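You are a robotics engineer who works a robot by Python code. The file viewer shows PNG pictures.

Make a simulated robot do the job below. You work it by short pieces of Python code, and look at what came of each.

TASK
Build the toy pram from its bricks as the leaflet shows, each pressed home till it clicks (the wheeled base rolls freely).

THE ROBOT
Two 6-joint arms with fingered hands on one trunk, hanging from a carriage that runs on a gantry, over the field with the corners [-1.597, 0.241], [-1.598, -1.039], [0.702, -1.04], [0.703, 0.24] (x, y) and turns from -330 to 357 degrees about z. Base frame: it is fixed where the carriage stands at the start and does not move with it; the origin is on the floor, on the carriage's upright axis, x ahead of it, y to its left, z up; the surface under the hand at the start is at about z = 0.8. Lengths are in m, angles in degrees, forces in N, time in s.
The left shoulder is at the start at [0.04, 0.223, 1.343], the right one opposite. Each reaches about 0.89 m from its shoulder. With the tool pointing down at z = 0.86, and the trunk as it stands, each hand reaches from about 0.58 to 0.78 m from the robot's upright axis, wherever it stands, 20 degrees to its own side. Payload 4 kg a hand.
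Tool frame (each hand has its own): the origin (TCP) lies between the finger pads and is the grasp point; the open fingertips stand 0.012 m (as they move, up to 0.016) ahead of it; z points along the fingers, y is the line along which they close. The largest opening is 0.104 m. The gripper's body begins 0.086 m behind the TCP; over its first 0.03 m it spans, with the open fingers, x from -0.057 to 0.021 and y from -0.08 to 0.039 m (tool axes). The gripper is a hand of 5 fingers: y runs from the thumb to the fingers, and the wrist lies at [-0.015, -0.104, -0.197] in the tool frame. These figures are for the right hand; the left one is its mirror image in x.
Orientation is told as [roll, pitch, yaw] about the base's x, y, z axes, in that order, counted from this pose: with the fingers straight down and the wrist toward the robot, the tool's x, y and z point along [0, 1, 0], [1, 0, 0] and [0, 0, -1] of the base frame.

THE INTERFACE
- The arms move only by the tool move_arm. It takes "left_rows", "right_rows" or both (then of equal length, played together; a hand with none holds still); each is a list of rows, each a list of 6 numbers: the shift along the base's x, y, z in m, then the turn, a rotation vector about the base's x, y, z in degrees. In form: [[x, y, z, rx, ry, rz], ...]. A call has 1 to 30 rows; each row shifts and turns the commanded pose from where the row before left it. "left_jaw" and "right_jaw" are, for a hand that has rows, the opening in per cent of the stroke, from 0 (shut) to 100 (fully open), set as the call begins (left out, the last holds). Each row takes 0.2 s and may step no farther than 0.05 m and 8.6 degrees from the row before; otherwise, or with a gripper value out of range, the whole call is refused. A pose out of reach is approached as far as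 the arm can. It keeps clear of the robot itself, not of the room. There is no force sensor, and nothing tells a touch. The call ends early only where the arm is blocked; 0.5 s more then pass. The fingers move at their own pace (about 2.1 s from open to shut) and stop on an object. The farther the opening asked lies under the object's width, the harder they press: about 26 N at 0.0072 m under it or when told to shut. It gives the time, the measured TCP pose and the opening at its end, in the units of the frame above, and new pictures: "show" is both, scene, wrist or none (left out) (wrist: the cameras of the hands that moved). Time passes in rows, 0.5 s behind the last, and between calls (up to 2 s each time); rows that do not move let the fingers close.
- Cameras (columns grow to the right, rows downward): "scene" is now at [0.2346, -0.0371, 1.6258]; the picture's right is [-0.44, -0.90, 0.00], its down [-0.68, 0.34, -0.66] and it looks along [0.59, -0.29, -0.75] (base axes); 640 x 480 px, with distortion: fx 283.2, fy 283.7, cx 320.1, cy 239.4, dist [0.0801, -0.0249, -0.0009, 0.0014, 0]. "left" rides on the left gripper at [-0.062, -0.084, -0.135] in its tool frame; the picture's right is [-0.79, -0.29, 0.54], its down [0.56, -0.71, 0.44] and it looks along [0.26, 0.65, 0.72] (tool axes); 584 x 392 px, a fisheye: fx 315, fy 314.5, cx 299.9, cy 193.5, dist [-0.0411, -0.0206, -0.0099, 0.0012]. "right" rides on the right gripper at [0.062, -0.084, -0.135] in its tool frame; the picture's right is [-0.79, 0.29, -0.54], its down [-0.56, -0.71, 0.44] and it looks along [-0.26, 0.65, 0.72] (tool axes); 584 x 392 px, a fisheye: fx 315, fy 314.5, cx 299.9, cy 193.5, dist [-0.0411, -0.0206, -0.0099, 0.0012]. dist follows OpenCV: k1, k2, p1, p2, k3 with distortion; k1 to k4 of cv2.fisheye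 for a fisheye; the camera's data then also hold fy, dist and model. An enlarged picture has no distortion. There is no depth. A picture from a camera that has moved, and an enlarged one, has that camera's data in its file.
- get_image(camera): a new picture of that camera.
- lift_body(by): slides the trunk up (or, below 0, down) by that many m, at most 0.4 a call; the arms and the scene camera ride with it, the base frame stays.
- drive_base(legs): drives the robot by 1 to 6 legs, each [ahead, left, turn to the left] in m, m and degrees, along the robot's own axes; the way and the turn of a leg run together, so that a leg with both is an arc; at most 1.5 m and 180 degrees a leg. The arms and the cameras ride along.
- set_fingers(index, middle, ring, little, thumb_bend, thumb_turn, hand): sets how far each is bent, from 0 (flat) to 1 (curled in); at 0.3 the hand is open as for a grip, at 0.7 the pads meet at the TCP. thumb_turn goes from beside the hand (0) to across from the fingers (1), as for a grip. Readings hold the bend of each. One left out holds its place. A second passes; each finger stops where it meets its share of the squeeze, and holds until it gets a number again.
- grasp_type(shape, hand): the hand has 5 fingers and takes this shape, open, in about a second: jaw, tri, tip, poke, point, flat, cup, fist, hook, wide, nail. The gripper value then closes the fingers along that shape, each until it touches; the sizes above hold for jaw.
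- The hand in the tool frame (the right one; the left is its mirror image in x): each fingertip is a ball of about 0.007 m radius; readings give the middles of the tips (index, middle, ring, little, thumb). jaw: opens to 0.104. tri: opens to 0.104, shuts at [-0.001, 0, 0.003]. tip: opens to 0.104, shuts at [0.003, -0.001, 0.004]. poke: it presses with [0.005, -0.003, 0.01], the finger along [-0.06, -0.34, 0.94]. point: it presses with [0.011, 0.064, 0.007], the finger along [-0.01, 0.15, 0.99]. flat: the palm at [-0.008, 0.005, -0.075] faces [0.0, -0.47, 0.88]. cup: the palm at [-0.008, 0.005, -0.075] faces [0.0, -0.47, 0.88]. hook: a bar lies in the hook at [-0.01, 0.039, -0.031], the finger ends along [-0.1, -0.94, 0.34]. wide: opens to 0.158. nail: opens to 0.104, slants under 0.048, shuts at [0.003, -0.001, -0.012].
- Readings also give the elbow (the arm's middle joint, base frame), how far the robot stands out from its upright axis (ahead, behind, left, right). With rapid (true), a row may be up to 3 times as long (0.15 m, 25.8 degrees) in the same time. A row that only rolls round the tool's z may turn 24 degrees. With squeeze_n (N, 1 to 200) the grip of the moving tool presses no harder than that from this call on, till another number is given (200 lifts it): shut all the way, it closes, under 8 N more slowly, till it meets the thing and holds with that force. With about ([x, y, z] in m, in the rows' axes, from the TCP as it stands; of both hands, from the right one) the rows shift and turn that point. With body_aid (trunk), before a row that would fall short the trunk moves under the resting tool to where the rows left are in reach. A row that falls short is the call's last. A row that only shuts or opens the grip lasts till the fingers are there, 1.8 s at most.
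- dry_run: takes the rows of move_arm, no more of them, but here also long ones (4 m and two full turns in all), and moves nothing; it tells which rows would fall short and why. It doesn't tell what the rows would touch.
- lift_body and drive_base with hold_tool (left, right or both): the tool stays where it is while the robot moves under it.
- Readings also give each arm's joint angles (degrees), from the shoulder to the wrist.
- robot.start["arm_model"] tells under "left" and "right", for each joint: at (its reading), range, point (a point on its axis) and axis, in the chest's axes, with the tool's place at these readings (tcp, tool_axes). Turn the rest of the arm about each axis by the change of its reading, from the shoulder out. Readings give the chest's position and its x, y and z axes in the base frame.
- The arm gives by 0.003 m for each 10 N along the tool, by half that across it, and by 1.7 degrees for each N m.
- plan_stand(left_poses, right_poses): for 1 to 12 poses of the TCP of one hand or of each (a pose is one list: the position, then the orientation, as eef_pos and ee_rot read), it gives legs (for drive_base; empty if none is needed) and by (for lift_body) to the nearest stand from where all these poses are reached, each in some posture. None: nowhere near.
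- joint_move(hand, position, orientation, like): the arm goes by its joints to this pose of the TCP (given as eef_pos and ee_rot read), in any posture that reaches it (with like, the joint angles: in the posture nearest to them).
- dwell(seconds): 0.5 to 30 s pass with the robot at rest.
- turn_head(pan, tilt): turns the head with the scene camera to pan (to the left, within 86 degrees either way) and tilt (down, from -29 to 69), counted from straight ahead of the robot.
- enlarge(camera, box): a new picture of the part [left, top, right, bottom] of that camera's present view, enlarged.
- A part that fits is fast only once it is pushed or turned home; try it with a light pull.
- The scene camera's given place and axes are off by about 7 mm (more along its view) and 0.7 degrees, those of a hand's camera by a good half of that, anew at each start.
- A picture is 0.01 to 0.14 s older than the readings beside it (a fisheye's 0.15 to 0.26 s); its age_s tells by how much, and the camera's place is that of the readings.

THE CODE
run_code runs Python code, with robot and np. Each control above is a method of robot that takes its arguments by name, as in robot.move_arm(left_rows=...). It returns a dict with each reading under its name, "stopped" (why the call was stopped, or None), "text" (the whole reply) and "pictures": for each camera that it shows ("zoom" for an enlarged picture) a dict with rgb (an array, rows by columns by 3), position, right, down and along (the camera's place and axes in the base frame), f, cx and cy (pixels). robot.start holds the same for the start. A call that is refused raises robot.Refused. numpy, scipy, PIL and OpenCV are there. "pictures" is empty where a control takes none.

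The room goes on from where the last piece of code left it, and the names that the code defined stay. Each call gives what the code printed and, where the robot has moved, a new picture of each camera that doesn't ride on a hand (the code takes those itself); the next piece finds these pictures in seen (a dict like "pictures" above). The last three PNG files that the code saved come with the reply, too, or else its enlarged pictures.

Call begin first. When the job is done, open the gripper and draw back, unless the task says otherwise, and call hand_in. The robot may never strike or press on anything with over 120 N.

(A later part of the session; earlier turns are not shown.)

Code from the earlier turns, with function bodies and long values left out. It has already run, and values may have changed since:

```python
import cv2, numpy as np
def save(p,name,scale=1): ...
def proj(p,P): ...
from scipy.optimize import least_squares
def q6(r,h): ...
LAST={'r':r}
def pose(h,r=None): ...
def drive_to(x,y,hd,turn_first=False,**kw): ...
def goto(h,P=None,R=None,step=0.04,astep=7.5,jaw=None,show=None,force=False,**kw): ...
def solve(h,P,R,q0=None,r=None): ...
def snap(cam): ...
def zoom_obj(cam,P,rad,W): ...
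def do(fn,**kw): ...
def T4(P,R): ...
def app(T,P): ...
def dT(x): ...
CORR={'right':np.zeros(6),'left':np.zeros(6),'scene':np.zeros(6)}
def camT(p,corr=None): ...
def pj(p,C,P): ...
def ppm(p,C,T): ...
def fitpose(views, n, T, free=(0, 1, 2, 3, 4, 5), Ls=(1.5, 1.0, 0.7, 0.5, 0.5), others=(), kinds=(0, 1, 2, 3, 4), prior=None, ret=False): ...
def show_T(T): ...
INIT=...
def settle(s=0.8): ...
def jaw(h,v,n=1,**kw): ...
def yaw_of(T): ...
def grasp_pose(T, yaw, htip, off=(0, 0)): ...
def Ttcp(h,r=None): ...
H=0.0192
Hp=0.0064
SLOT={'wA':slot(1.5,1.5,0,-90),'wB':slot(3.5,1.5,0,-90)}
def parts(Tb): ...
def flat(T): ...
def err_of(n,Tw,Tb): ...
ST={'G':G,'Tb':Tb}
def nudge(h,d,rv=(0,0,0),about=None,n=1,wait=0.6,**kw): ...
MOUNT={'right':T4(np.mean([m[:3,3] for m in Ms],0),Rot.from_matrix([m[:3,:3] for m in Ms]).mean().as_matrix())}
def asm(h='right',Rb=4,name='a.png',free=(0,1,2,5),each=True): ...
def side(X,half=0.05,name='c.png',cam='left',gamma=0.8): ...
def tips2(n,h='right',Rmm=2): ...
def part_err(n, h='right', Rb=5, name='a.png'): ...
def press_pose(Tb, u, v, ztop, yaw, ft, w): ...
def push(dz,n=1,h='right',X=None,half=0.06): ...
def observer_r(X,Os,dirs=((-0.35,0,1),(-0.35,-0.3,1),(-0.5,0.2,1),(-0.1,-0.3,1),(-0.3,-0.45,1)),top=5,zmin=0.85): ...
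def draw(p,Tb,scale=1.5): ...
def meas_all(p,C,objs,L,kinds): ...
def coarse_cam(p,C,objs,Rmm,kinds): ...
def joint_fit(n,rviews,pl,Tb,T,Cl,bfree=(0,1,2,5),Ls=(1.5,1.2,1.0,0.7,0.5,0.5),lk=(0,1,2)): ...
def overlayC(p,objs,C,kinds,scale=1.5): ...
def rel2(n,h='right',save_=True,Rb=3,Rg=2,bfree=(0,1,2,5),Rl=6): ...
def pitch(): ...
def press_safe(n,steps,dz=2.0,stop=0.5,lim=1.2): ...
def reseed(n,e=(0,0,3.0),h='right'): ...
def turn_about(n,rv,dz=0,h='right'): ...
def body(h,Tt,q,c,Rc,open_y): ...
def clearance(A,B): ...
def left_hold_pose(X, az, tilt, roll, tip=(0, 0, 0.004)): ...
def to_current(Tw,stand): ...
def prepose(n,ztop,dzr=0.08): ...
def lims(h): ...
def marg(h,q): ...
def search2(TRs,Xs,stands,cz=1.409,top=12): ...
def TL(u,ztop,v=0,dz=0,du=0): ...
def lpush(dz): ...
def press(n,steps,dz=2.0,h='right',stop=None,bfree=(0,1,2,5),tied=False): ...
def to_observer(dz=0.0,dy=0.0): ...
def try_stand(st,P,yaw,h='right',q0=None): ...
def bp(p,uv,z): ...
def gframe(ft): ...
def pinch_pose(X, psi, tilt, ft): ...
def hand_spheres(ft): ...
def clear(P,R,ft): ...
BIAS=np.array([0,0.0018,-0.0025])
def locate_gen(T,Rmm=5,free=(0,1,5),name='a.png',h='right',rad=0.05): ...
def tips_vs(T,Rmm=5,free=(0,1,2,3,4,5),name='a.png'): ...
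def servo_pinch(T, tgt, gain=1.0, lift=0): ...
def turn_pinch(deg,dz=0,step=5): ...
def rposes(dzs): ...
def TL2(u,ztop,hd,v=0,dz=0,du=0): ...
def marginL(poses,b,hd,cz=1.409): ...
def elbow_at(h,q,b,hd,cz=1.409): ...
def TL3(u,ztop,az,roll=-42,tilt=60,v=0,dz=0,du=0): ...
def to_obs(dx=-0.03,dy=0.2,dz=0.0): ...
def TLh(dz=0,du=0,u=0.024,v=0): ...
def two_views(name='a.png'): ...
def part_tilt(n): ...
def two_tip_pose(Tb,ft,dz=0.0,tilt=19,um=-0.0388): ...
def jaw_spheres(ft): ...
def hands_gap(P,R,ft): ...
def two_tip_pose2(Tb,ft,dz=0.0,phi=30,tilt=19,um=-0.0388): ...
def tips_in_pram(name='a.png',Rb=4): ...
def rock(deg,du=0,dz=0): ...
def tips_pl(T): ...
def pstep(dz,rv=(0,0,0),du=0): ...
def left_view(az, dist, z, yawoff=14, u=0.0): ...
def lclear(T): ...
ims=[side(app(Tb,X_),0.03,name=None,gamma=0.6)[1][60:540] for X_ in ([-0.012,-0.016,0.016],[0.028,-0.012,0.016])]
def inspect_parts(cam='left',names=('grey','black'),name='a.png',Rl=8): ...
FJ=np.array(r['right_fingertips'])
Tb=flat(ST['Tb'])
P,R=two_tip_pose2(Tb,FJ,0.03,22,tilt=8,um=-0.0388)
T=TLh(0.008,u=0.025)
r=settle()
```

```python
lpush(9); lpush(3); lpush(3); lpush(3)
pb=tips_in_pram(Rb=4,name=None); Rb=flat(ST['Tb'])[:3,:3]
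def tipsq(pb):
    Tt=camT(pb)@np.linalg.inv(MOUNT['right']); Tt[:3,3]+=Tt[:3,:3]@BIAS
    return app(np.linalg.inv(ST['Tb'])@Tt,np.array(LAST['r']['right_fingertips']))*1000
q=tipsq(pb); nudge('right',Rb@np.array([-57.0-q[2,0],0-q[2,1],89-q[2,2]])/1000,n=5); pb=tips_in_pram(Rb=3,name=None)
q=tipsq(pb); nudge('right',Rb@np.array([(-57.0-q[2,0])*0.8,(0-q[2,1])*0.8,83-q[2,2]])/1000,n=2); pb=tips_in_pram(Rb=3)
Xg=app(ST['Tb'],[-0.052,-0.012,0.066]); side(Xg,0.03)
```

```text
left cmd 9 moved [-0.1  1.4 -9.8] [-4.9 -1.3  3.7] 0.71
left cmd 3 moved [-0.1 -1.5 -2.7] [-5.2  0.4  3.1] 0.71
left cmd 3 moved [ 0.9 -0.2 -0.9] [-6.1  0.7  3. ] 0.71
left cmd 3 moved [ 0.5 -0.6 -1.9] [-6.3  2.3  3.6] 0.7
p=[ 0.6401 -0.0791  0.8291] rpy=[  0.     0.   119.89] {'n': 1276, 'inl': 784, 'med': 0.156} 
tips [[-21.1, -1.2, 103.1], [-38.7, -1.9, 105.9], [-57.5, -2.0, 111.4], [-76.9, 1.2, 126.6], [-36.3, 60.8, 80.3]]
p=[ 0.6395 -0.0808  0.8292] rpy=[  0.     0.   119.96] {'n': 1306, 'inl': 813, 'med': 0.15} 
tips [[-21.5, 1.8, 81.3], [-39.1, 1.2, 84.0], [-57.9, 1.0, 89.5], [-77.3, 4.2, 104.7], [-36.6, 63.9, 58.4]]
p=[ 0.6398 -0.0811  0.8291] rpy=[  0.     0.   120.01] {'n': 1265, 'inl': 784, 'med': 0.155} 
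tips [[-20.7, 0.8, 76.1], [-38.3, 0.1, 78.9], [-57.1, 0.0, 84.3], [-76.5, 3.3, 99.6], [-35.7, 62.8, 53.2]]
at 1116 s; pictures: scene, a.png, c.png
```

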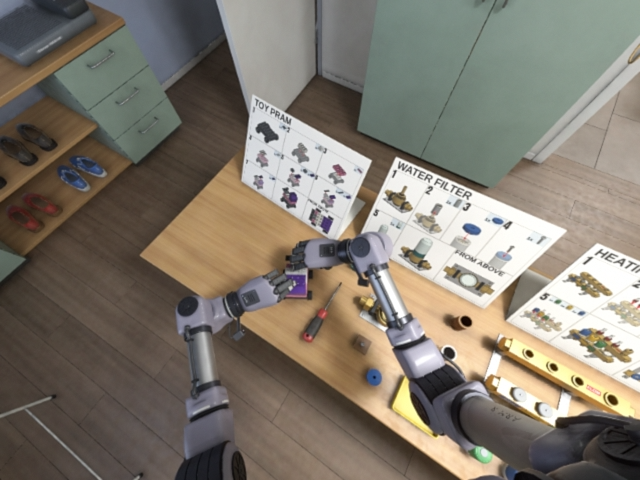

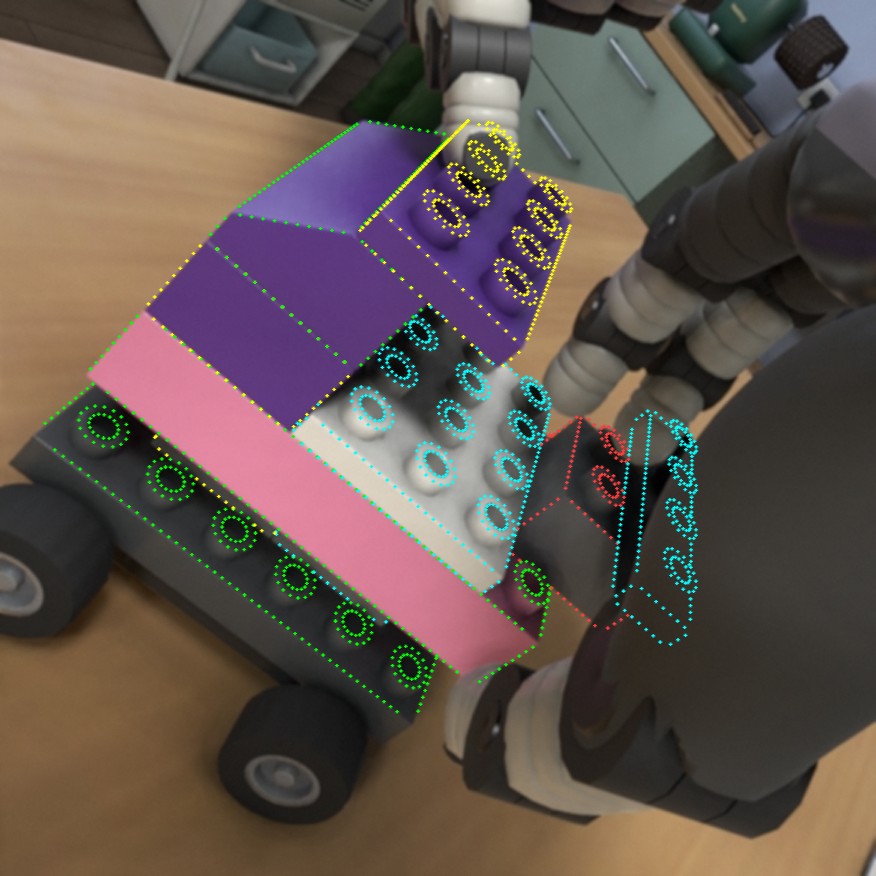

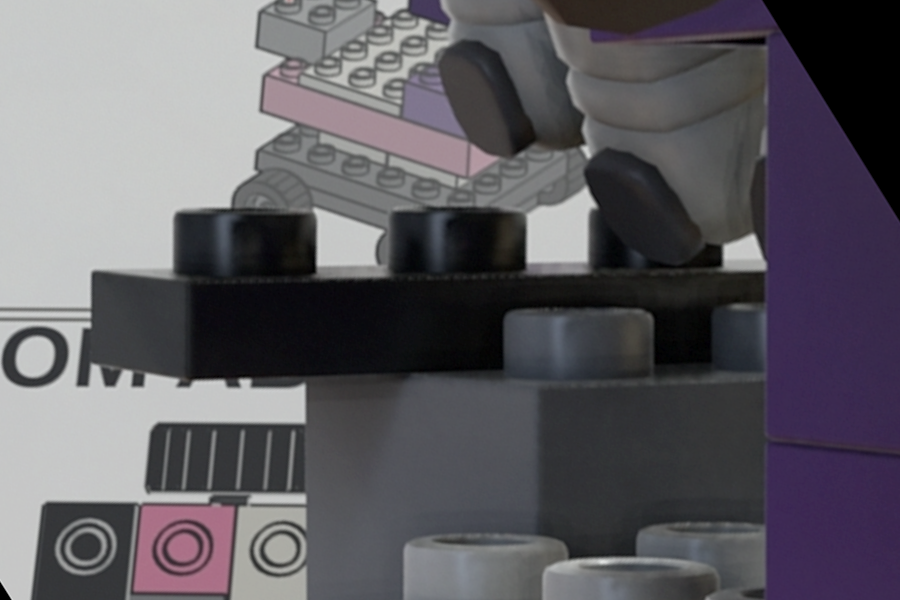

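```python
nudge('right',Rb@np.array([0,0.0013,-0.003]),n=2); Z0={'z':pose('right')[0][2],'cmd':0}; ims=[]
def rstep(dz,deg=0,du=0):
    ab=pose('right')[1]@np.array(LAST['r']['right_fingertips'])[2]
    r=nudge('right',Rb@np.array([du/1000,0,-dz/1000]),Rb@np.array([0,-deg,0]),about=ab,n=2); Z0['cmd']+=dz
    mv=(Z0['z']-pose('right')[0][2])*1000
    print('cmd %.1f moved %.1f ~F %.0f'%(Z0['cmd'],mv,(Z0['cmd']-mv)/0.3),r['right_ee_rot'],(np.array(r['right_fingertips'])[1:3]*1000).ravel(),r['left_eef_pos'])
    ims.append(side(Xg,0.03,name=None)[1][130:430])
rstep(3); rstep(2.5); rstep(2.5)
save(np.vstack(ims),'c.png'); q=inspect_parts()
```

```text
cmd 3.0 moved 3.1 ~F -0 [-9.1, -21.5, 36.6] [ -9.6  34.2   4.5 -28.6  33.9  -1.3] [0.6314, -0.0579, 0.9288]
cmd 5.5 moved 2.2 ~F 11 [-9.2, -21.8, 36.7] [ -9.8  32.6   3.5 -28.4  34.2  -0.4] [0.6311, -0.0585, 0.9276]
cmd 8.0 moved 3.3 ~F 16 [-9.5, -22.2, 36.7] [-10.   33.    3.8 -29.4  32.8  -0.1] [0.6318, -0.059, 0.9269]
camera fit 496 624 cam in pram [ 154. -126.   75.]
grey dz -0.46 roll(u) -0.27 pitch(v) -3.06 {'n': 45, 'nvis': 53, 'inl': 34, 'med': 0.10224856178277512}
black dz -1.15 roll(u) -1.36 pitch(v) -1.00 {'n': 64, 'nvis': 77, 'inl': 34, 'med': 0.18838362740041836}
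at 1122 s; pictures: scene, c.png
```

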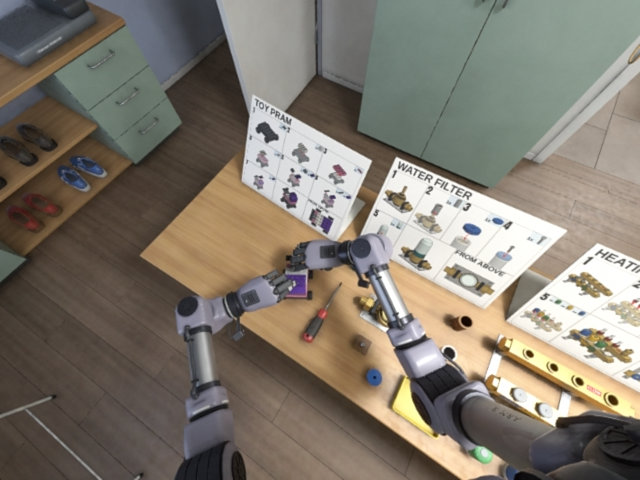

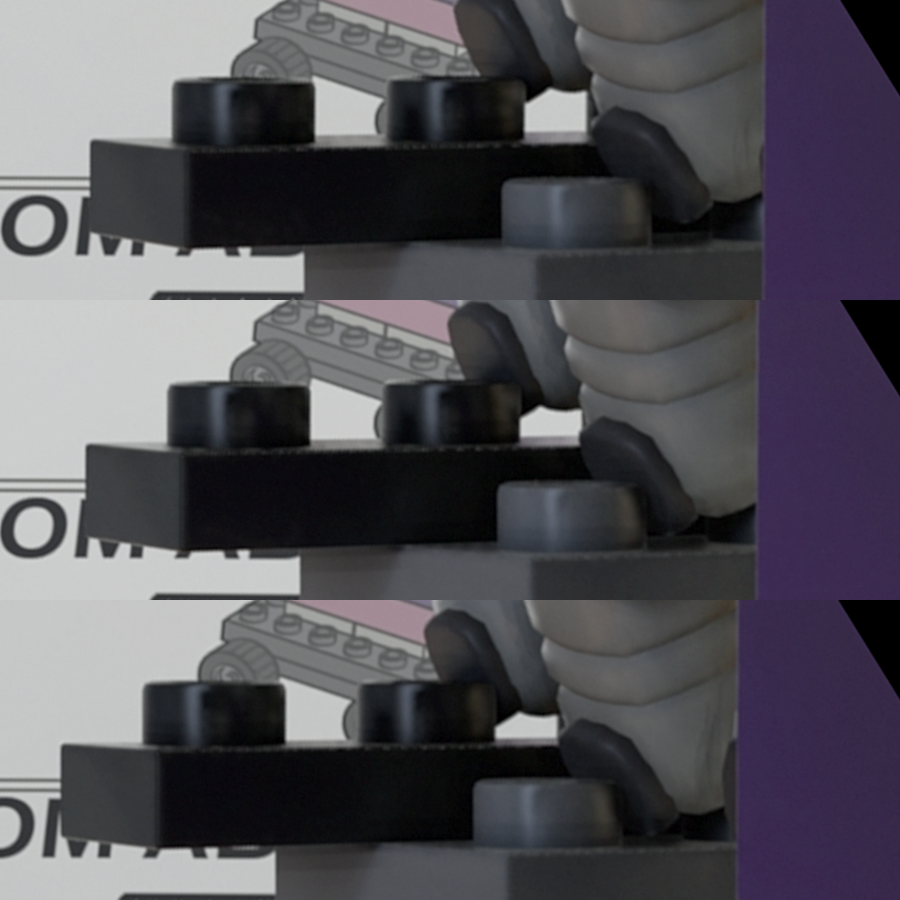

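```python
ims=[]; lpush(1.5)
rstep(2,1.5); rstep(2,1.0); rstep(1.5,1.0)
save(np.vstack(ims),'c.png'); pb=tips_in_pram(Rb=4)
```

```text
left cmd 1.5 moved [ 1.3  1.6 -1.8] [-6.2  2.   4.2] 0.69
cmd 10.0 moved 3.1 ~F 23 [-8.2, -22.3, 36.1] [-10.   33.    3.8 -29.5  33.1   0.1] [0.6332, -0.0573, 0.9249]
cmd 12.0 moved 4.0 ~F 27 [-7.0, -22.4, 35.4] [ -9.9  33.2   2.3 -28.8  33.7  -0.1] [0.6331, -0.0575, 0.9249]
cmd 13.5 moved 3.2 ~F 34 [-6.2, -23.0, 35.2] [-10.1  32.7   4.2 -29.3  33.    0. ] [0.6331, -0.0579, 0.9249]
p=[ 0.6399 -0.0822  0.8285] rpy=[  0.     0.   120.52] {'n': 1250, 'inl': 777, 'med': 0.158} 
tips [[-21.3, 0.7, 70.4], [-39.7, 0.2, 72.0], [-58.4, 0.8, 77.9], [-78.1, 4.2, 91.2], [-34.5, 62.4, 45.8]]
at 1128 s; pictures: scene, c.png, a.png
```

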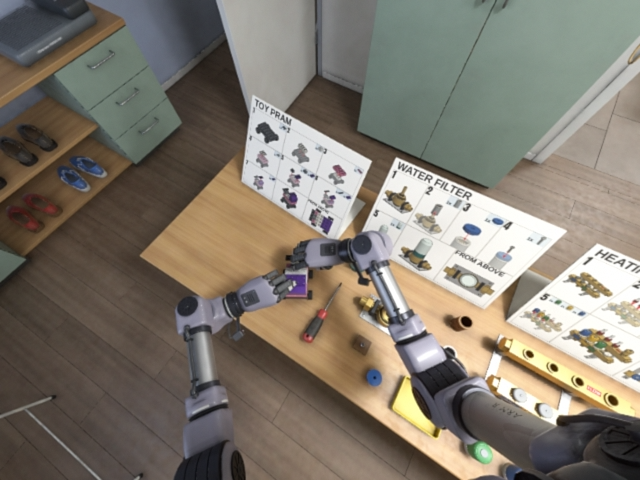

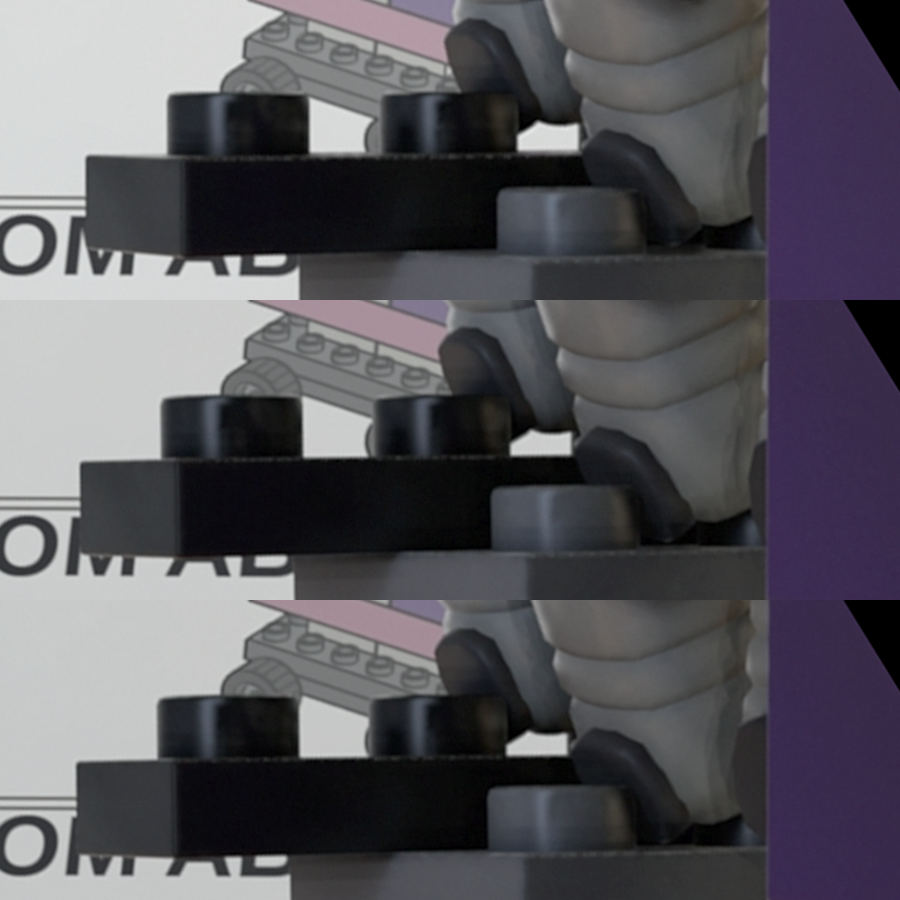

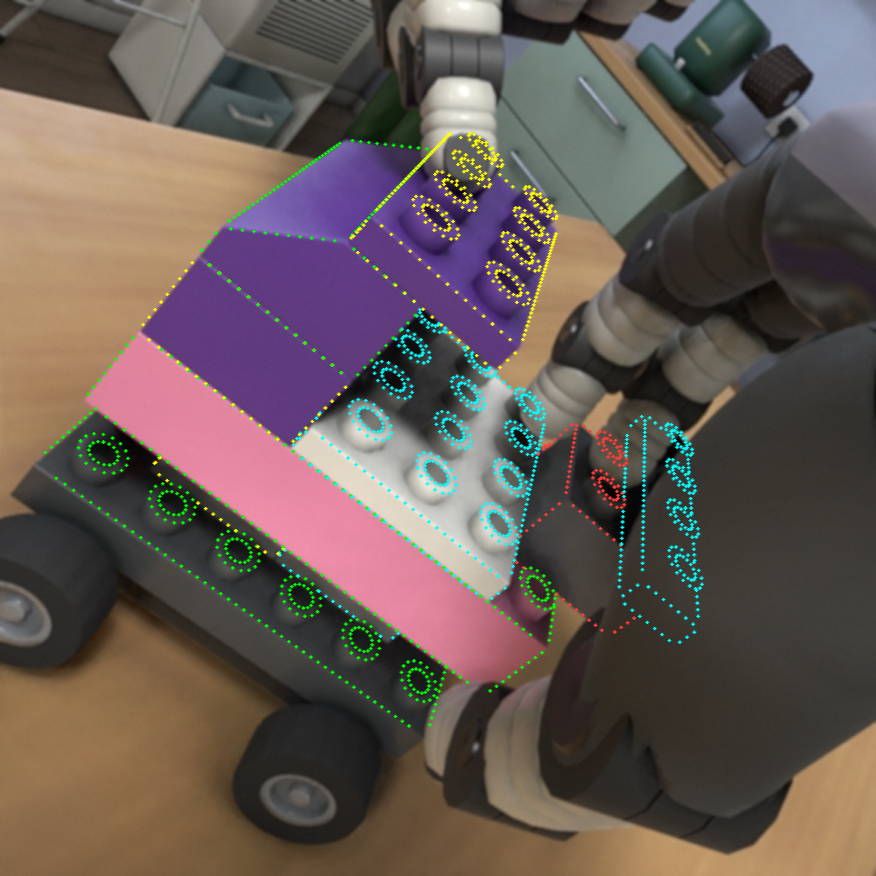

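```python
ims=[]
rstep(0,-3.5); rstep(-1,-3.5); rstep(-5,-1.5); rstep(-5); rstep(-6)
goto('right',pose('right')[0]+[0.005,-0.008,0.035],step=0.01); settle(0.5); ims.append(side(Xg,0.03,name=None)[1][130:430])
save(np.vstack([ims[1],ims[3],ims[5]]),'c.png')
```

```text
cmd 13.5 moved 5.2 ~F 28 [-10.1, -22.6, 36.8] [-10.3  32.7   4.7 -29.   34.    1.8] [0.632, -0.0584, 0.9251]
cmd 12.5 moved 4.1 ~F 28 [-13.7, -22.1, 38.4] [-10.2  33.1   4.5 -29.6  32.4   0.4] [0.6319, -0.0586, 0.9251]
cmd 7.5 moved 3.9 ~F 12 [-15.0, -21.8, 38.9] [-10.2  33.1   4.5 -28.9  33.1   1.2] [0.6315, -0.0576, 0.925]
cmd 2.5 moved 4.3 ~F -6 [-14.4, -20.9, 38.6] [-10.8  33.6   3.8 -29.2  33.1  -0.4] [0.6308, -0.0567, 0.9247]
cmd -3.5 moved -1.4 ~F -7 [-14.2, -20.9, 38.5] [ -9.7  32.6   3.6 -29.2  33.1  -0.4] [0.6306, -0.0569, 0.9246]
at 1138 s; pictures: scene, c.png
```

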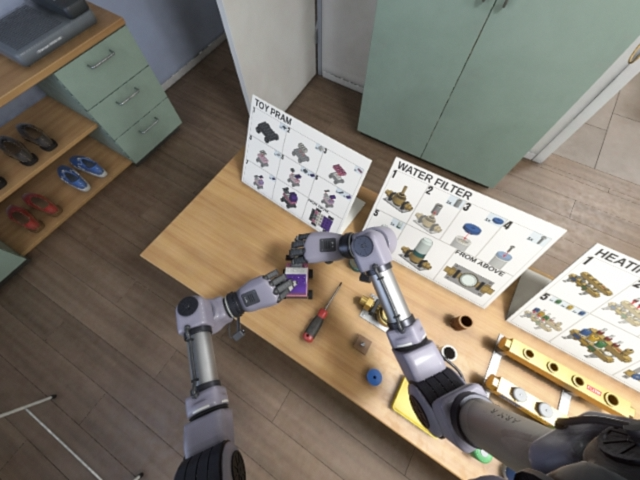

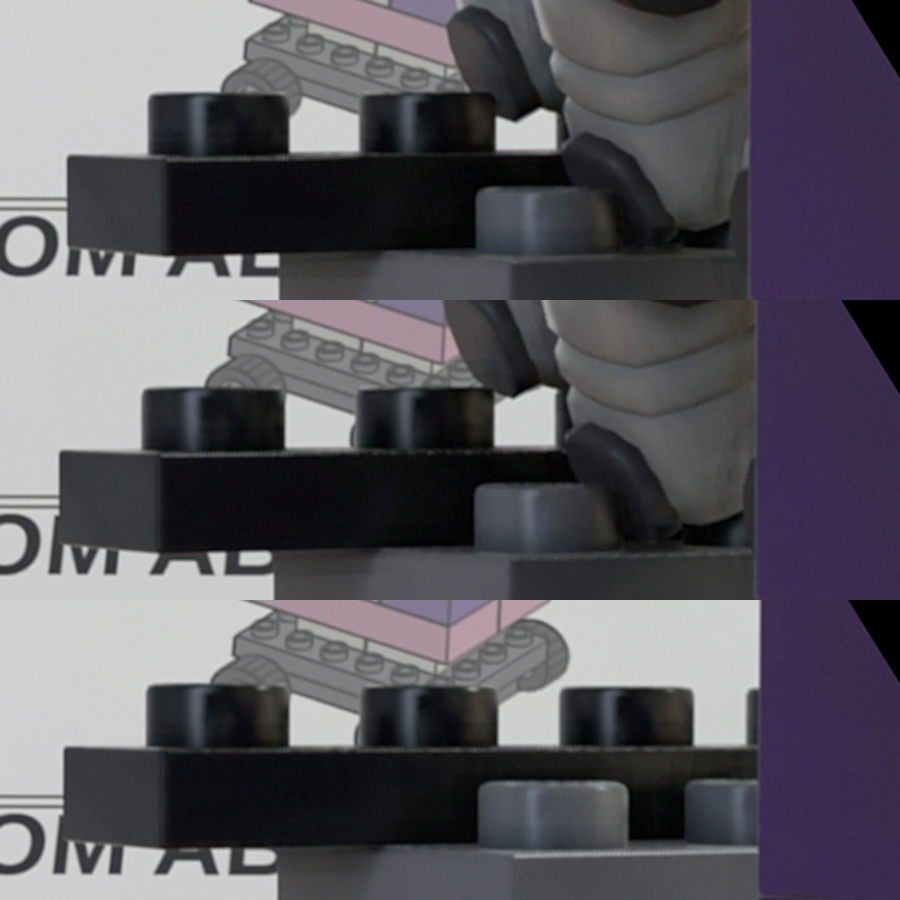

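```python
goto('right',pose('right')[0]+[0.0,-0.02,0.05],step=0.02)
nudge('left',[0,0,0.016],n=5,wait=0); T=TLh(0.045,0.03,u=0.025); goto('left',T[:3,3],T[:3,:3],step=0.015); settle(0.5)
pb=tips_in_pram(Rb=8,name=None); Tb=flat(ST['Tb'])
T=left_view(60,0.29,0.95,yawoff=20); goto('left',T[:3,3],T[:3,:3],step=0.025)
T=left_view(56,0.235,0.889,yawoff=20); goto('left',T[:3,3],T[:3,:3],step=0.015); settle()
q=inspect_parts()
a=side(app(Tb,[-0.058,-0.02,0.064]),0.018,name=None,gamma=0.6)[1]; b=side(app(Tb,[-0.048,0,0.058]),0.035,name=None,gamma=0.6)[1]
save(np.vstack([a[30:430],b[50:560]]),'c.png')
```

```text
p=[ 0.6392 -0.0808  0.8286] rpy=[  0.     0.   120.99] {'n': 1475, 'inl': 893, 'med': 0.158} 
tips [[-46.3, 12.0, 158.9], [-63.8, 11.9, 163.3], [-81.9, 12.1, 171.6], [-99.8, 15.1, 187.2], [-62.4, 74.3, 137.6]]
camera fit 513 693 cam in pram [ 108. -218.   61.]
grey dz -0.18 roll(u) -1.01 pitch(v) -0.73 {'n': 56, 'nvis': 63, 'inl': 39, 'med': 0.10515129757092188}
black dz 0.36 roll(u) 0.44 pitch(v) 0.23 {'n': 101, 'nvis': 111, 'inl': 76, 'med': 0.11935058387725656}
at 1146 s; pictures: scene, c.png
```

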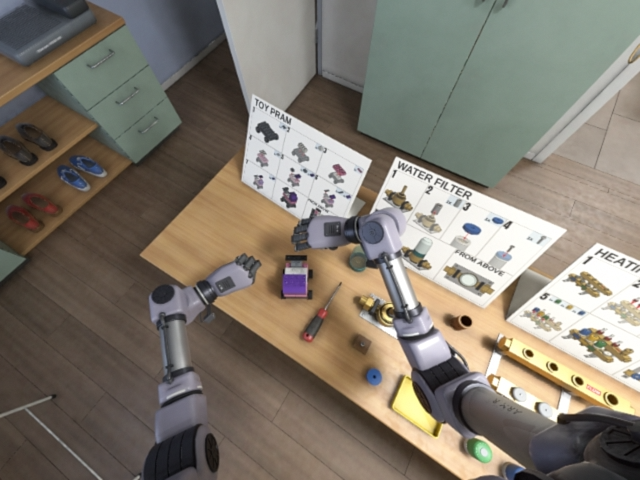

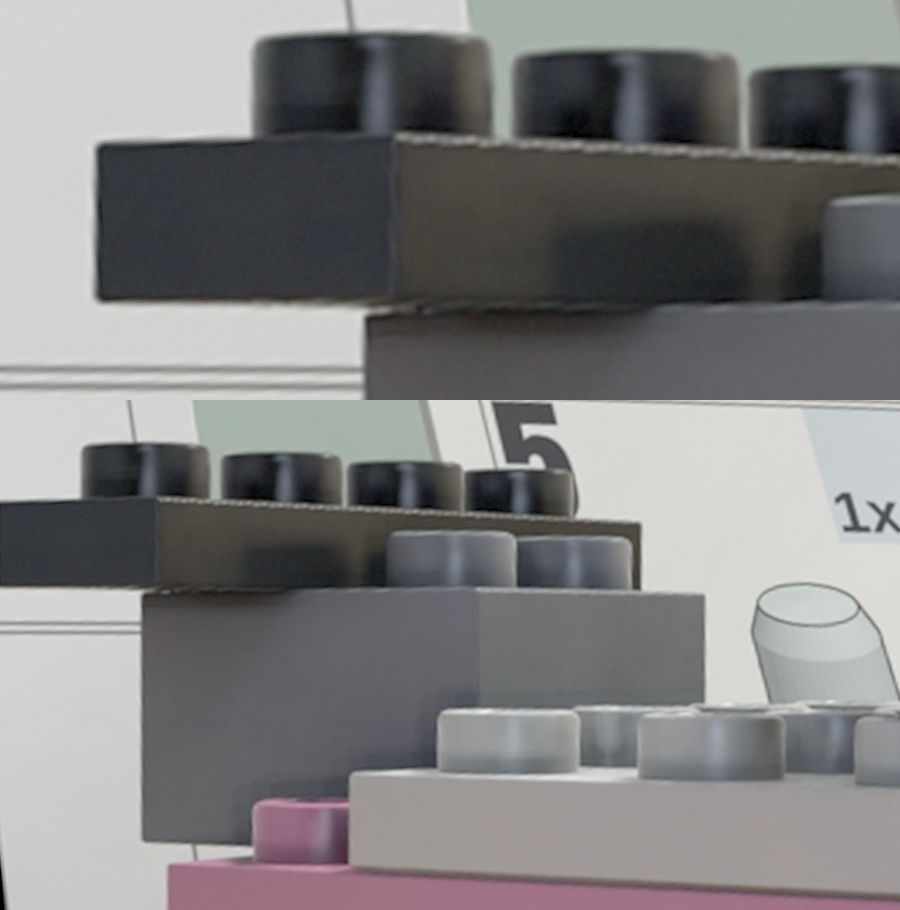

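```python
nudge('left',[0,0,0.0028]); q=inspect_parts()
Cq=camT(q); print('cam z in pram',app(np.linalg.inv(Tb),Cq[:3,3])[2]*1000)
def strip(q,A,B,n=900,half=0.003,m=180):
    # picture resampled along the model line A-B (pram frame), stretched in height; a closed seam runs along the middle row
    C=camT(q); t=np.linspace(0,1,n); z=np.linspace(half,-half,m)
    P=(np.array(A)[None,None]*(1-t)[None,:,None]+np.array(B)[None,None]*t[None,:,None])+np.array([0,0,1.])[None,None]*z[:,None,None]
    uv=pj(q,C,app(Tb,P.reshape(-1,3))).reshape(m,n,2).astype(np.float32)
    im=cv2.remap(np.asarray(q['rgb']),uv[...,0],uv[...,1],cv2.INTER_CUBIC); im=(255*(im/255.)**0.6).astype(np.uint8)
    im[m//2,::30]=(0,255,0); im[m//2,1::30]=(0,255,0); im[m//2,2::30]=(0,255,0); return im
ims=[strip(q,[-0.070,-0.016,0.064],[-0.028,-0.016,0.064]),strip(q,[-0.068,-0.032,0.064],[-0.044,-0.032,0.064]),strip(q,[0.012,-0.032,0.064],[0.052,-0.032,0.064]),
     strip(q,[-0.070,-0.016,0.0448],[-0.040,-0.016,0.0448]),strip(q,[-0.004,-0.032,0.0832],[0.036,-0.032,0.0832])]
save(np.vstack([np.vstack([i,np.zeros((4,900,3),np.uint8)]) for i in ims]),'c.png'); print(q['rgb'].shape,ppm(q,Cq,Tb))
```

```text
camera fit 568 766 cam in pram [ 108. -218.   64.]
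grey dz 0.13 roll(u) 0.24 pitch(v) -0.47 {'n': 72, 'nvis': 85, 'inl': 54, 'med': 0.09835679313166762}
black dz 0.21 roll(u) 0.04 pitch(v) -0.57 {'n': 111, 'nvis': 124, 'inl': 82, 'med': 0.11938952614113658}
cam z in pram 64.04154109227234
(584, 584, 3) 3.3000391390402077
at 1148 s; pictures: scene, c.png
```

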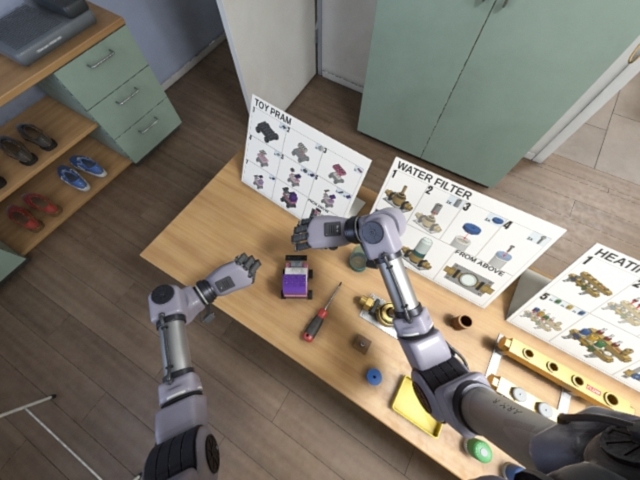

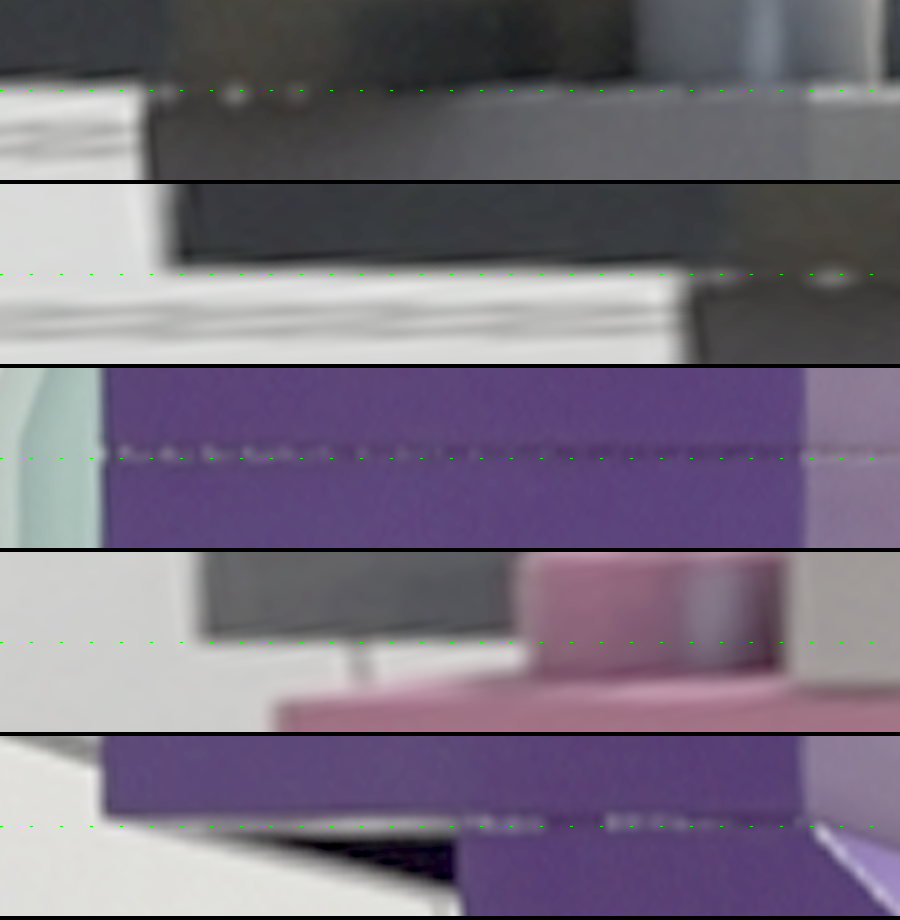

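```python
T=left_view(62,0.32,0.97,yawoff=18); goto('left',T[:3,3],T[:3,:3],step=0.025)
S0=dict(robot.start['pictures']['scene']); print({k:(v if k!='rgb' else None) for k,v in S0.items()})
S1=snap('scene')
def ortho(S,x0=0.15,x1=1.2,y0=-0.45,y1=0.15,k=900):
    xs=np.arange(x0,x1,1/k); ys=np.arange(y1,y0,-1/k); Xg_,Yg_=np.meshgrid(xs,ys); P=np.c_[Xg_.ravel(),Yg_.ravel(),np.full(Xg_.size,0.805)]
    uv=proj(S,P).reshape(len(ys),len(xs),2).astype(np.float32); return cv2.remap(np.asarray(S['rgb']),uv[...,0],uv[...,1],cv2.INTER_CUBIC)
S0.setdefault('cam','scene')
save(np.vstack([ortho(S0),ortho(S1)]),'a.png'); print(show_T(INIT['base']) if 'base' in INIT else list(INIT))
```

```text
{'position': array([ 0.2346, -0.0371,  1.6258]), 'right': array([-0.4449, -0.8956,  0.    ]), 'down': array([-0.6755,  0.3356, -0.6565]), 'along': array([ 0.588 , -0.2921, -0.7543]), 'f': 283.2, 'cx': 320.1, 'cy': 239.4, 'fy': 283.7, 'dist': array([ 0.0801, -0.0249, -0.0009,  0.0014,  0.    ]), 'model': 'radial', 'age_s': 0.044, 'rgb': None}
p=[ 0.6845 -0.1623  0.8281] rpy=[  0.     0.   118.08]
at 1149 s; pictures: scene, a.png
```

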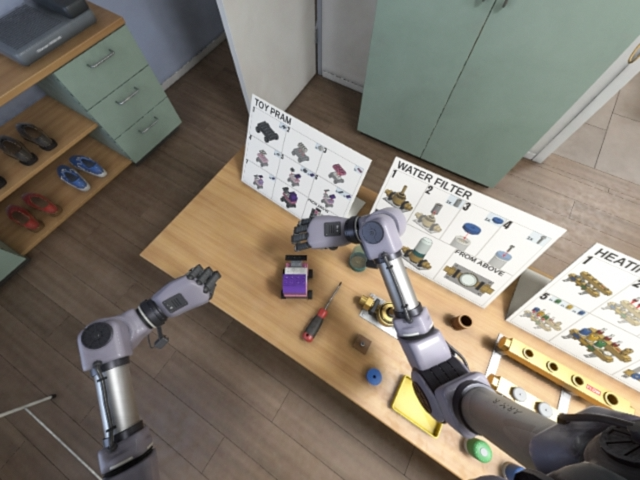

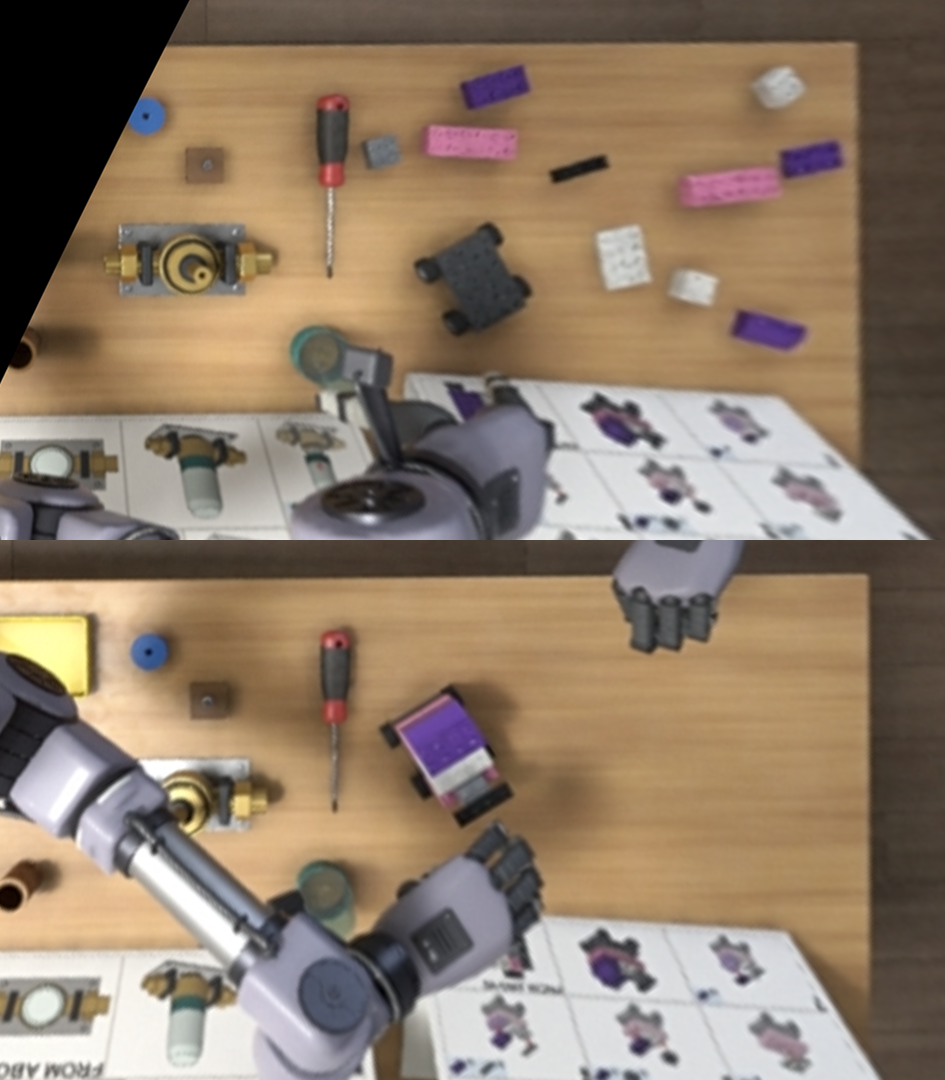

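```python
goto('right',[0.60,-0.20,1.02],[0,0,10]); to_obs(0.0,0.1,0.04)
r=drive_to(0.30,0.225,-8); print(r['robot x, y, heading'],r['stopped'],pose('right')[0])
to_obs(0.0,0.03,0.0)
do('grasp_type',shape='tri',hand='right'); jaw('right',85,2,squeeze_n=6)
Tb=flat(ST['Tb']); P,R=grasp_pose(Tb,yaw_of(Tb)-90,0.064,(0.031,0.0018))
goto('right',P+[0,0,0.11],R); goto('right',P+[0,0,0.06],R,step=0.02); settle(0.5)
Tb=flat(asm(Rb=7,each=False,name=None)); P,R=grasp_pose(Tb,yaw_of(Tb)-90,0.064,(0.031,0.0018))
goto('right',P+[0,0,0.045],R); goto('right',P,R,step=0.01); settle(0.5)
print(q6(LAST['r'],'right')); side(app(Tb,[0.02,0,0.075]),0.08)
```

```text
[0.3008, 0.2207, -7.9] None [ 0.7801 -0.0118  1.0197]
asm p=[ 0.6414 -0.0805  0.8281] rpy=[  0.     0.   120.84] {'n': 757, 'inl': 537, 'med': 0.121}
[-16.6   7.1 120.3  28.1 -73.  -35.7]
at 1164 s; pictures: scene, c.png
```

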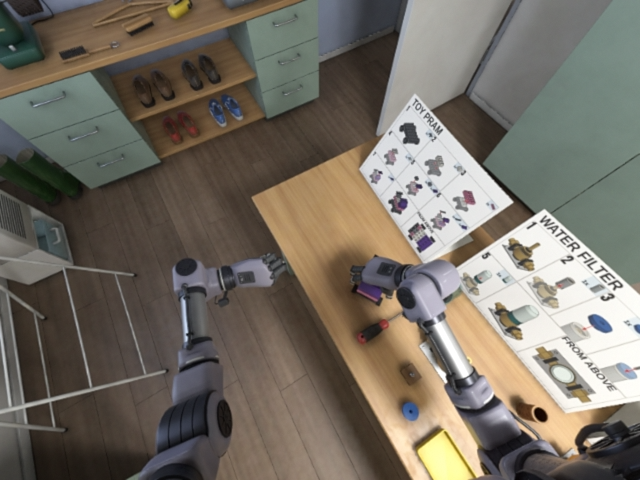

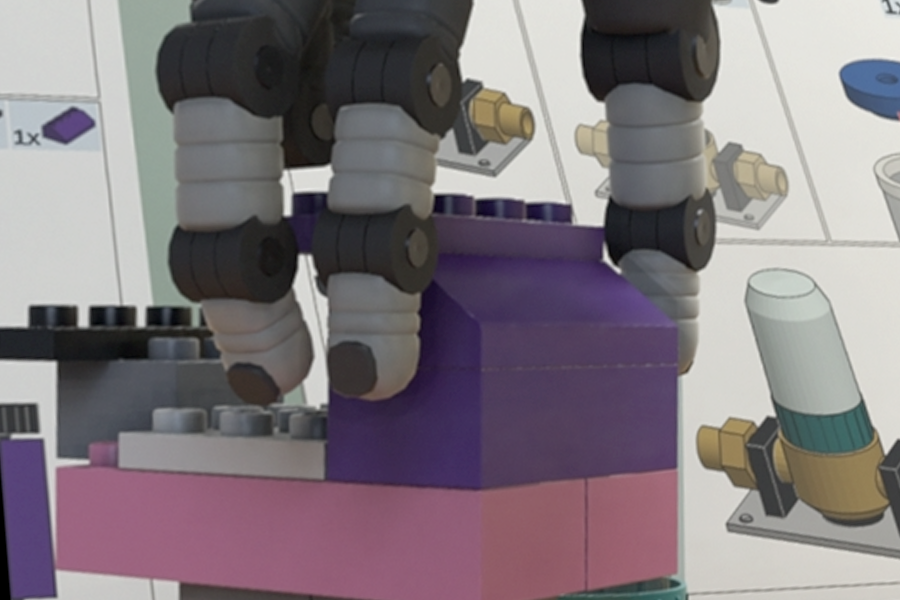

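```python
nudge('right',[0,0,0.004])
r=jaw('right',0,1,squeeze_n=5); r=settle(0.8); print(r['right_grip_width'],np.array(r['right_fingertips'])[[0,1,4]]*1000)
u=-Tb[:3,0]
do('move_arm',right_rows=[[float(u[0]*s),float(u[1]*s),0,0,0,0] for s in [0.002,0.004]+[0.00675]*12+[0.003,0.002]]); settle(0.8)
jaw('right',84,1); jaw('right',84,3)
goto('right',pose('right')[0]+[0,0,0.085],step=0.012); settle()
ST['Tb']=Tb@T4([-0.092,0,0],0)
asm(Rb=8,each=False,name='a.png'); side(app(ST['Tb'],[-0.005,0,0.036]),0.105,name='c.png')
```

```text
0.0586 [[  8.9  36.1   3.8]
 [-10.   35.9   4.2]
 [ -0.5 -38.7   2.8]]
asm p=[ 0.6884 -0.1597  0.8275] rpy=[  0.     0.   119.42] {'n': 943, 'inl': 663, 'med': 0.131}
at 1178 s; pictures: scene, a.png, c.png
```

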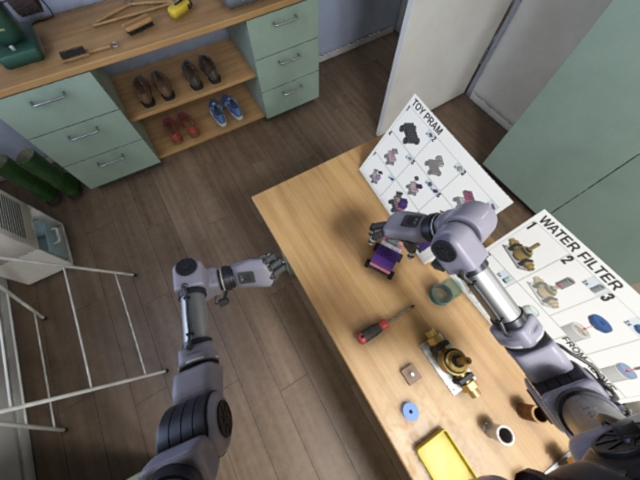

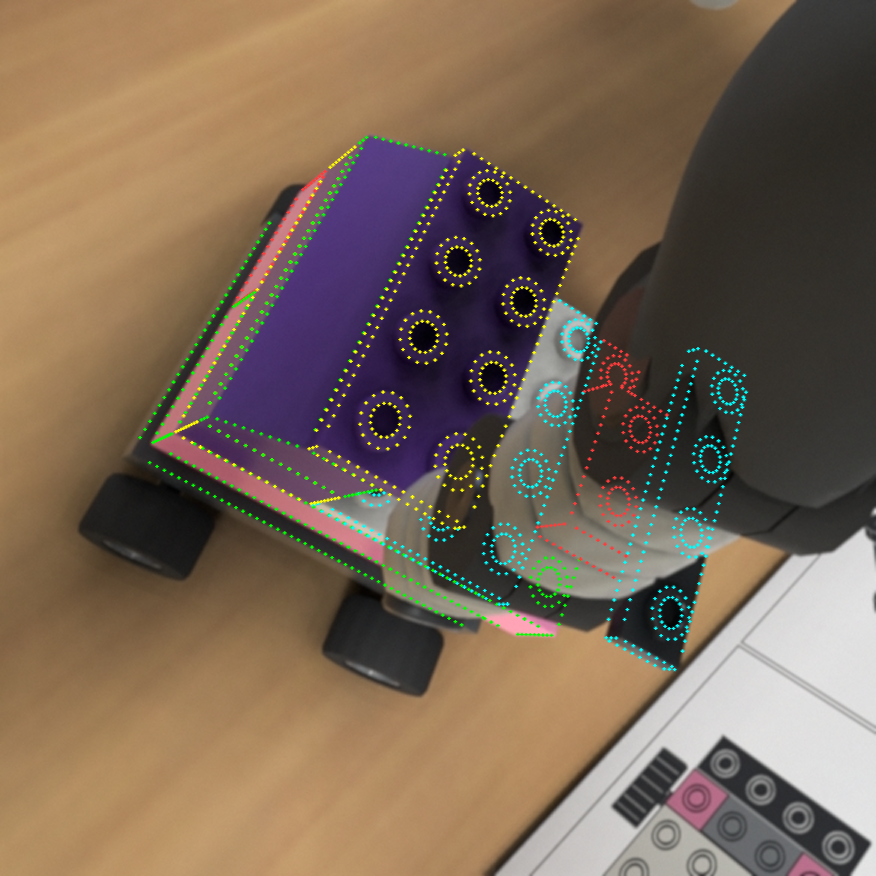

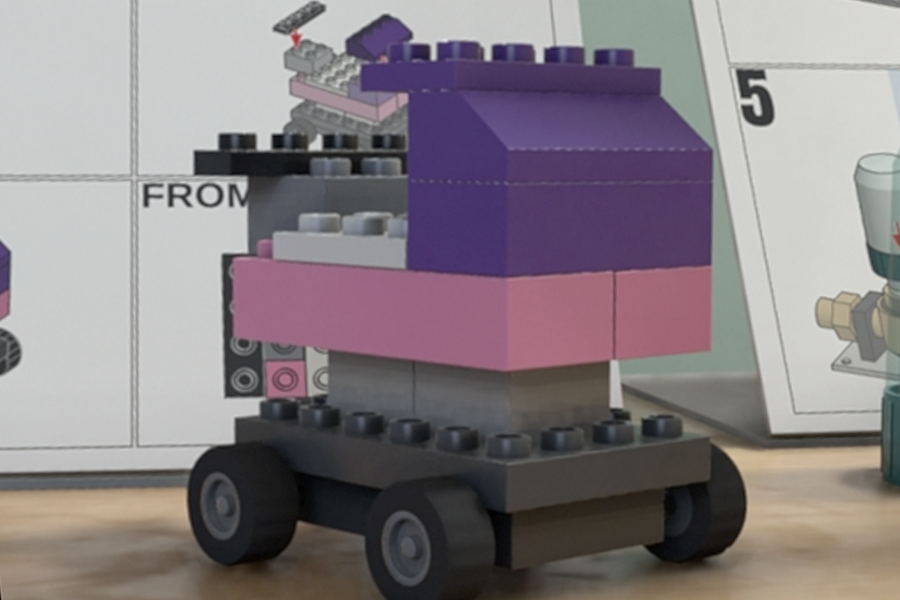

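```python
print(pose('right'), pose('left'))
```

```text
(array([ 0.673 , -0.1332,  0.9863]), array([[-0.509 ,  0.8607, -0.0009],
       [ 0.8607,  0.509 ,  0.0015],
       [ 0.0017,  0.    , -1.    ]])) (array([0.8079, 0.1254, 0.9124]), array([[ 0.6047, -0.7362,  0.3039],
       [-0.2447, -0.5349, -0.8087],
       [ 0.7579,  0.4147, -0.5036]]))
at 1178 s; pictures: none, as the robot has not moved
```

```python
P,R=pose('right')
r=goto('right',P+np.array([0,0,0.07]),step=0.03)
r=goto('right',[0.70,-0.05,1.10],[0,0,15],step=0.03)
settle(0.5)
print(pose('right')[0])
p,im=side(app(ST['Tb'],[-0.005,0,0.036]),0.105)
```

```text
[ 0.6988 -0.0507  1.0986]
at 1181 s; pictures: scene, c.png
```

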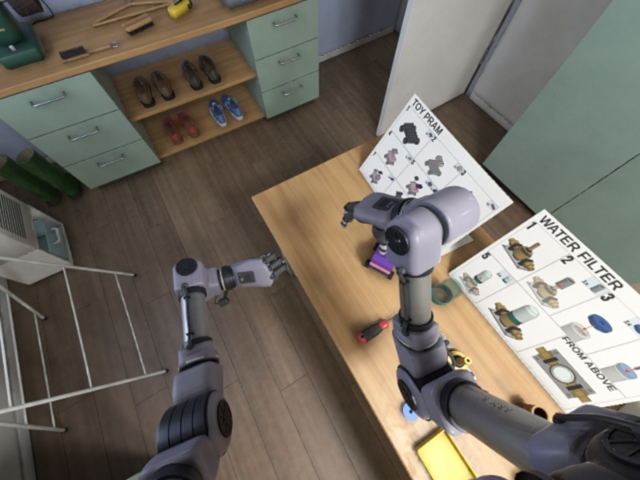

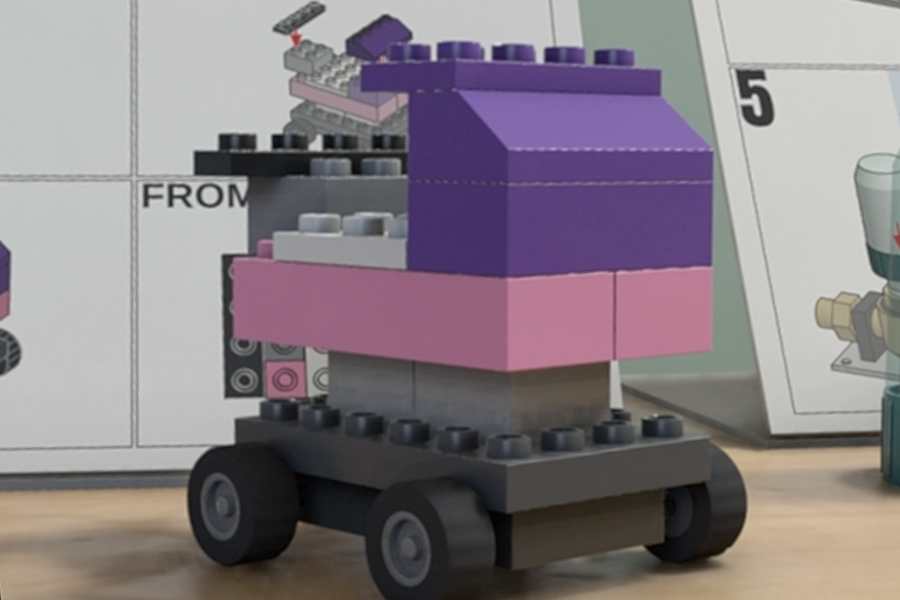

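```python
to_obs(-0.03,0.15,0.12)
r=goto('right',[0.72,0.04,1.14],[0,0,15],step=0.03)
do('grasp_type',shape='jaw',hand='right')
do('grasp_type',shape='jaw',hand='left')
r=do('move_arm',left_rows=[[0]*6]*3,right_rows=[[0]*6]*3,left_jaw=100,right_jaw=100)
print(r['text'])
```

```text
Traceback (most recent call last):
  File "code234", line 2, in <module>
    r=goto('right',[0.72,0.04,1.14],[0,0,15],step=0.03)
  File "code13", line 19, in goto
    if w>0.003 and not force: raise RuntimeError(f'unreachable {w:.4f} q={q}')
                              ^^^^^^^^^^^^^^^^^^^^^^^^^^^^^^^^^^^^^^^^^^^^^^^^
RuntimeError: unreachable 0.2145 q=[  22.9576  -11.6     132.2248  -29.2706 -115.      -41.4116]
at 1183 s; pictures: scene
```

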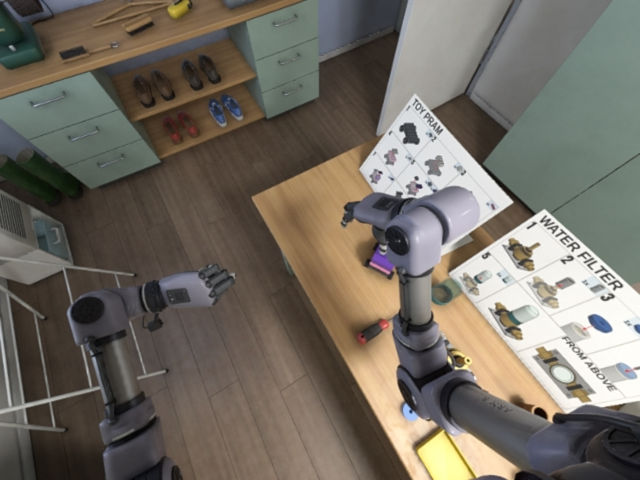

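```python
do('grasp_type',shape='jaw',hand='right')
do('grasp_type',shape='jaw',hand='left')
r=do('move_arm',left_rows=[[0]*6]*3,right_rows=[[0]*6]*3,left_jaw=100,right_jaw=100)
r=do('drive_base',legs=[[-0.15,-0.02,0]])
print(r['text'])
```

```text
clock: 1188.0
left_eef_pos: [0.6458, 0.2471, 1.0332]
left_ee_rot: [56.1, -24.0, -143.7]
left_grip_width: 0.1027
left_shape: jaw
left_bend: [0.31, 0.3, 0.3, 0.33, 0.3, 0.98]
left_fingertips: [[-0.01, 0.0566, 0.0032], [0.0094, 0.0582, 0.0041], [0.0312, 0.0588, 0.0015], [0.0536, 0.0516, -0.0167], [0.0002, -0.0593, 0.0018]]
left_joint angles: [15.5, 11.5, 0.0, 93.0, 93.7, -95.5, -122.5]
left_elbow: [0.3488, 0.4914, 1.0921]
right_eef_pos: [0.5522, -0.0505, 1.0979]
right_ee_rot: [0.4, 0.2, 15.4]
right_grip_width: 0.0992
right_shape: jaw
right_bend: [0.3, 0.3, 0.3, 0.31, 0.33, 0.98]
right_fingertips: [[0.0102, 0.0578, 0.0033], [-0.0101, 0.0586, 0.0037], [-0.0308, 0.0591, 0.0001], [-0.0536, 0.054, -0.0173], [-0.0003, -0.0588, 0.0022]]
right_joint angles: [9.8, -4.2, 0.0, 134.3, 10.7, -109.6, -17.0]
right_elbow: [0.2494, 0.0127, 1.0733]
trunk travel left (down, up): [-0.582, 0.218]
robot x, y, heading: [0.1544, 0.2304, -8.1]
stands out: [0.539, 0.094, 0.347, 0.315]
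chest position: [0.1526, 0.2247, 1.408]
chest axes: [[0.9903, -0.139, -0.0002], [0.139, 0.9903, 0.0], [0.0002, 0.0, 1.0]]
head pan, tilt: [-22.0, 66.0]
at 1188 s; pictures: scene
```

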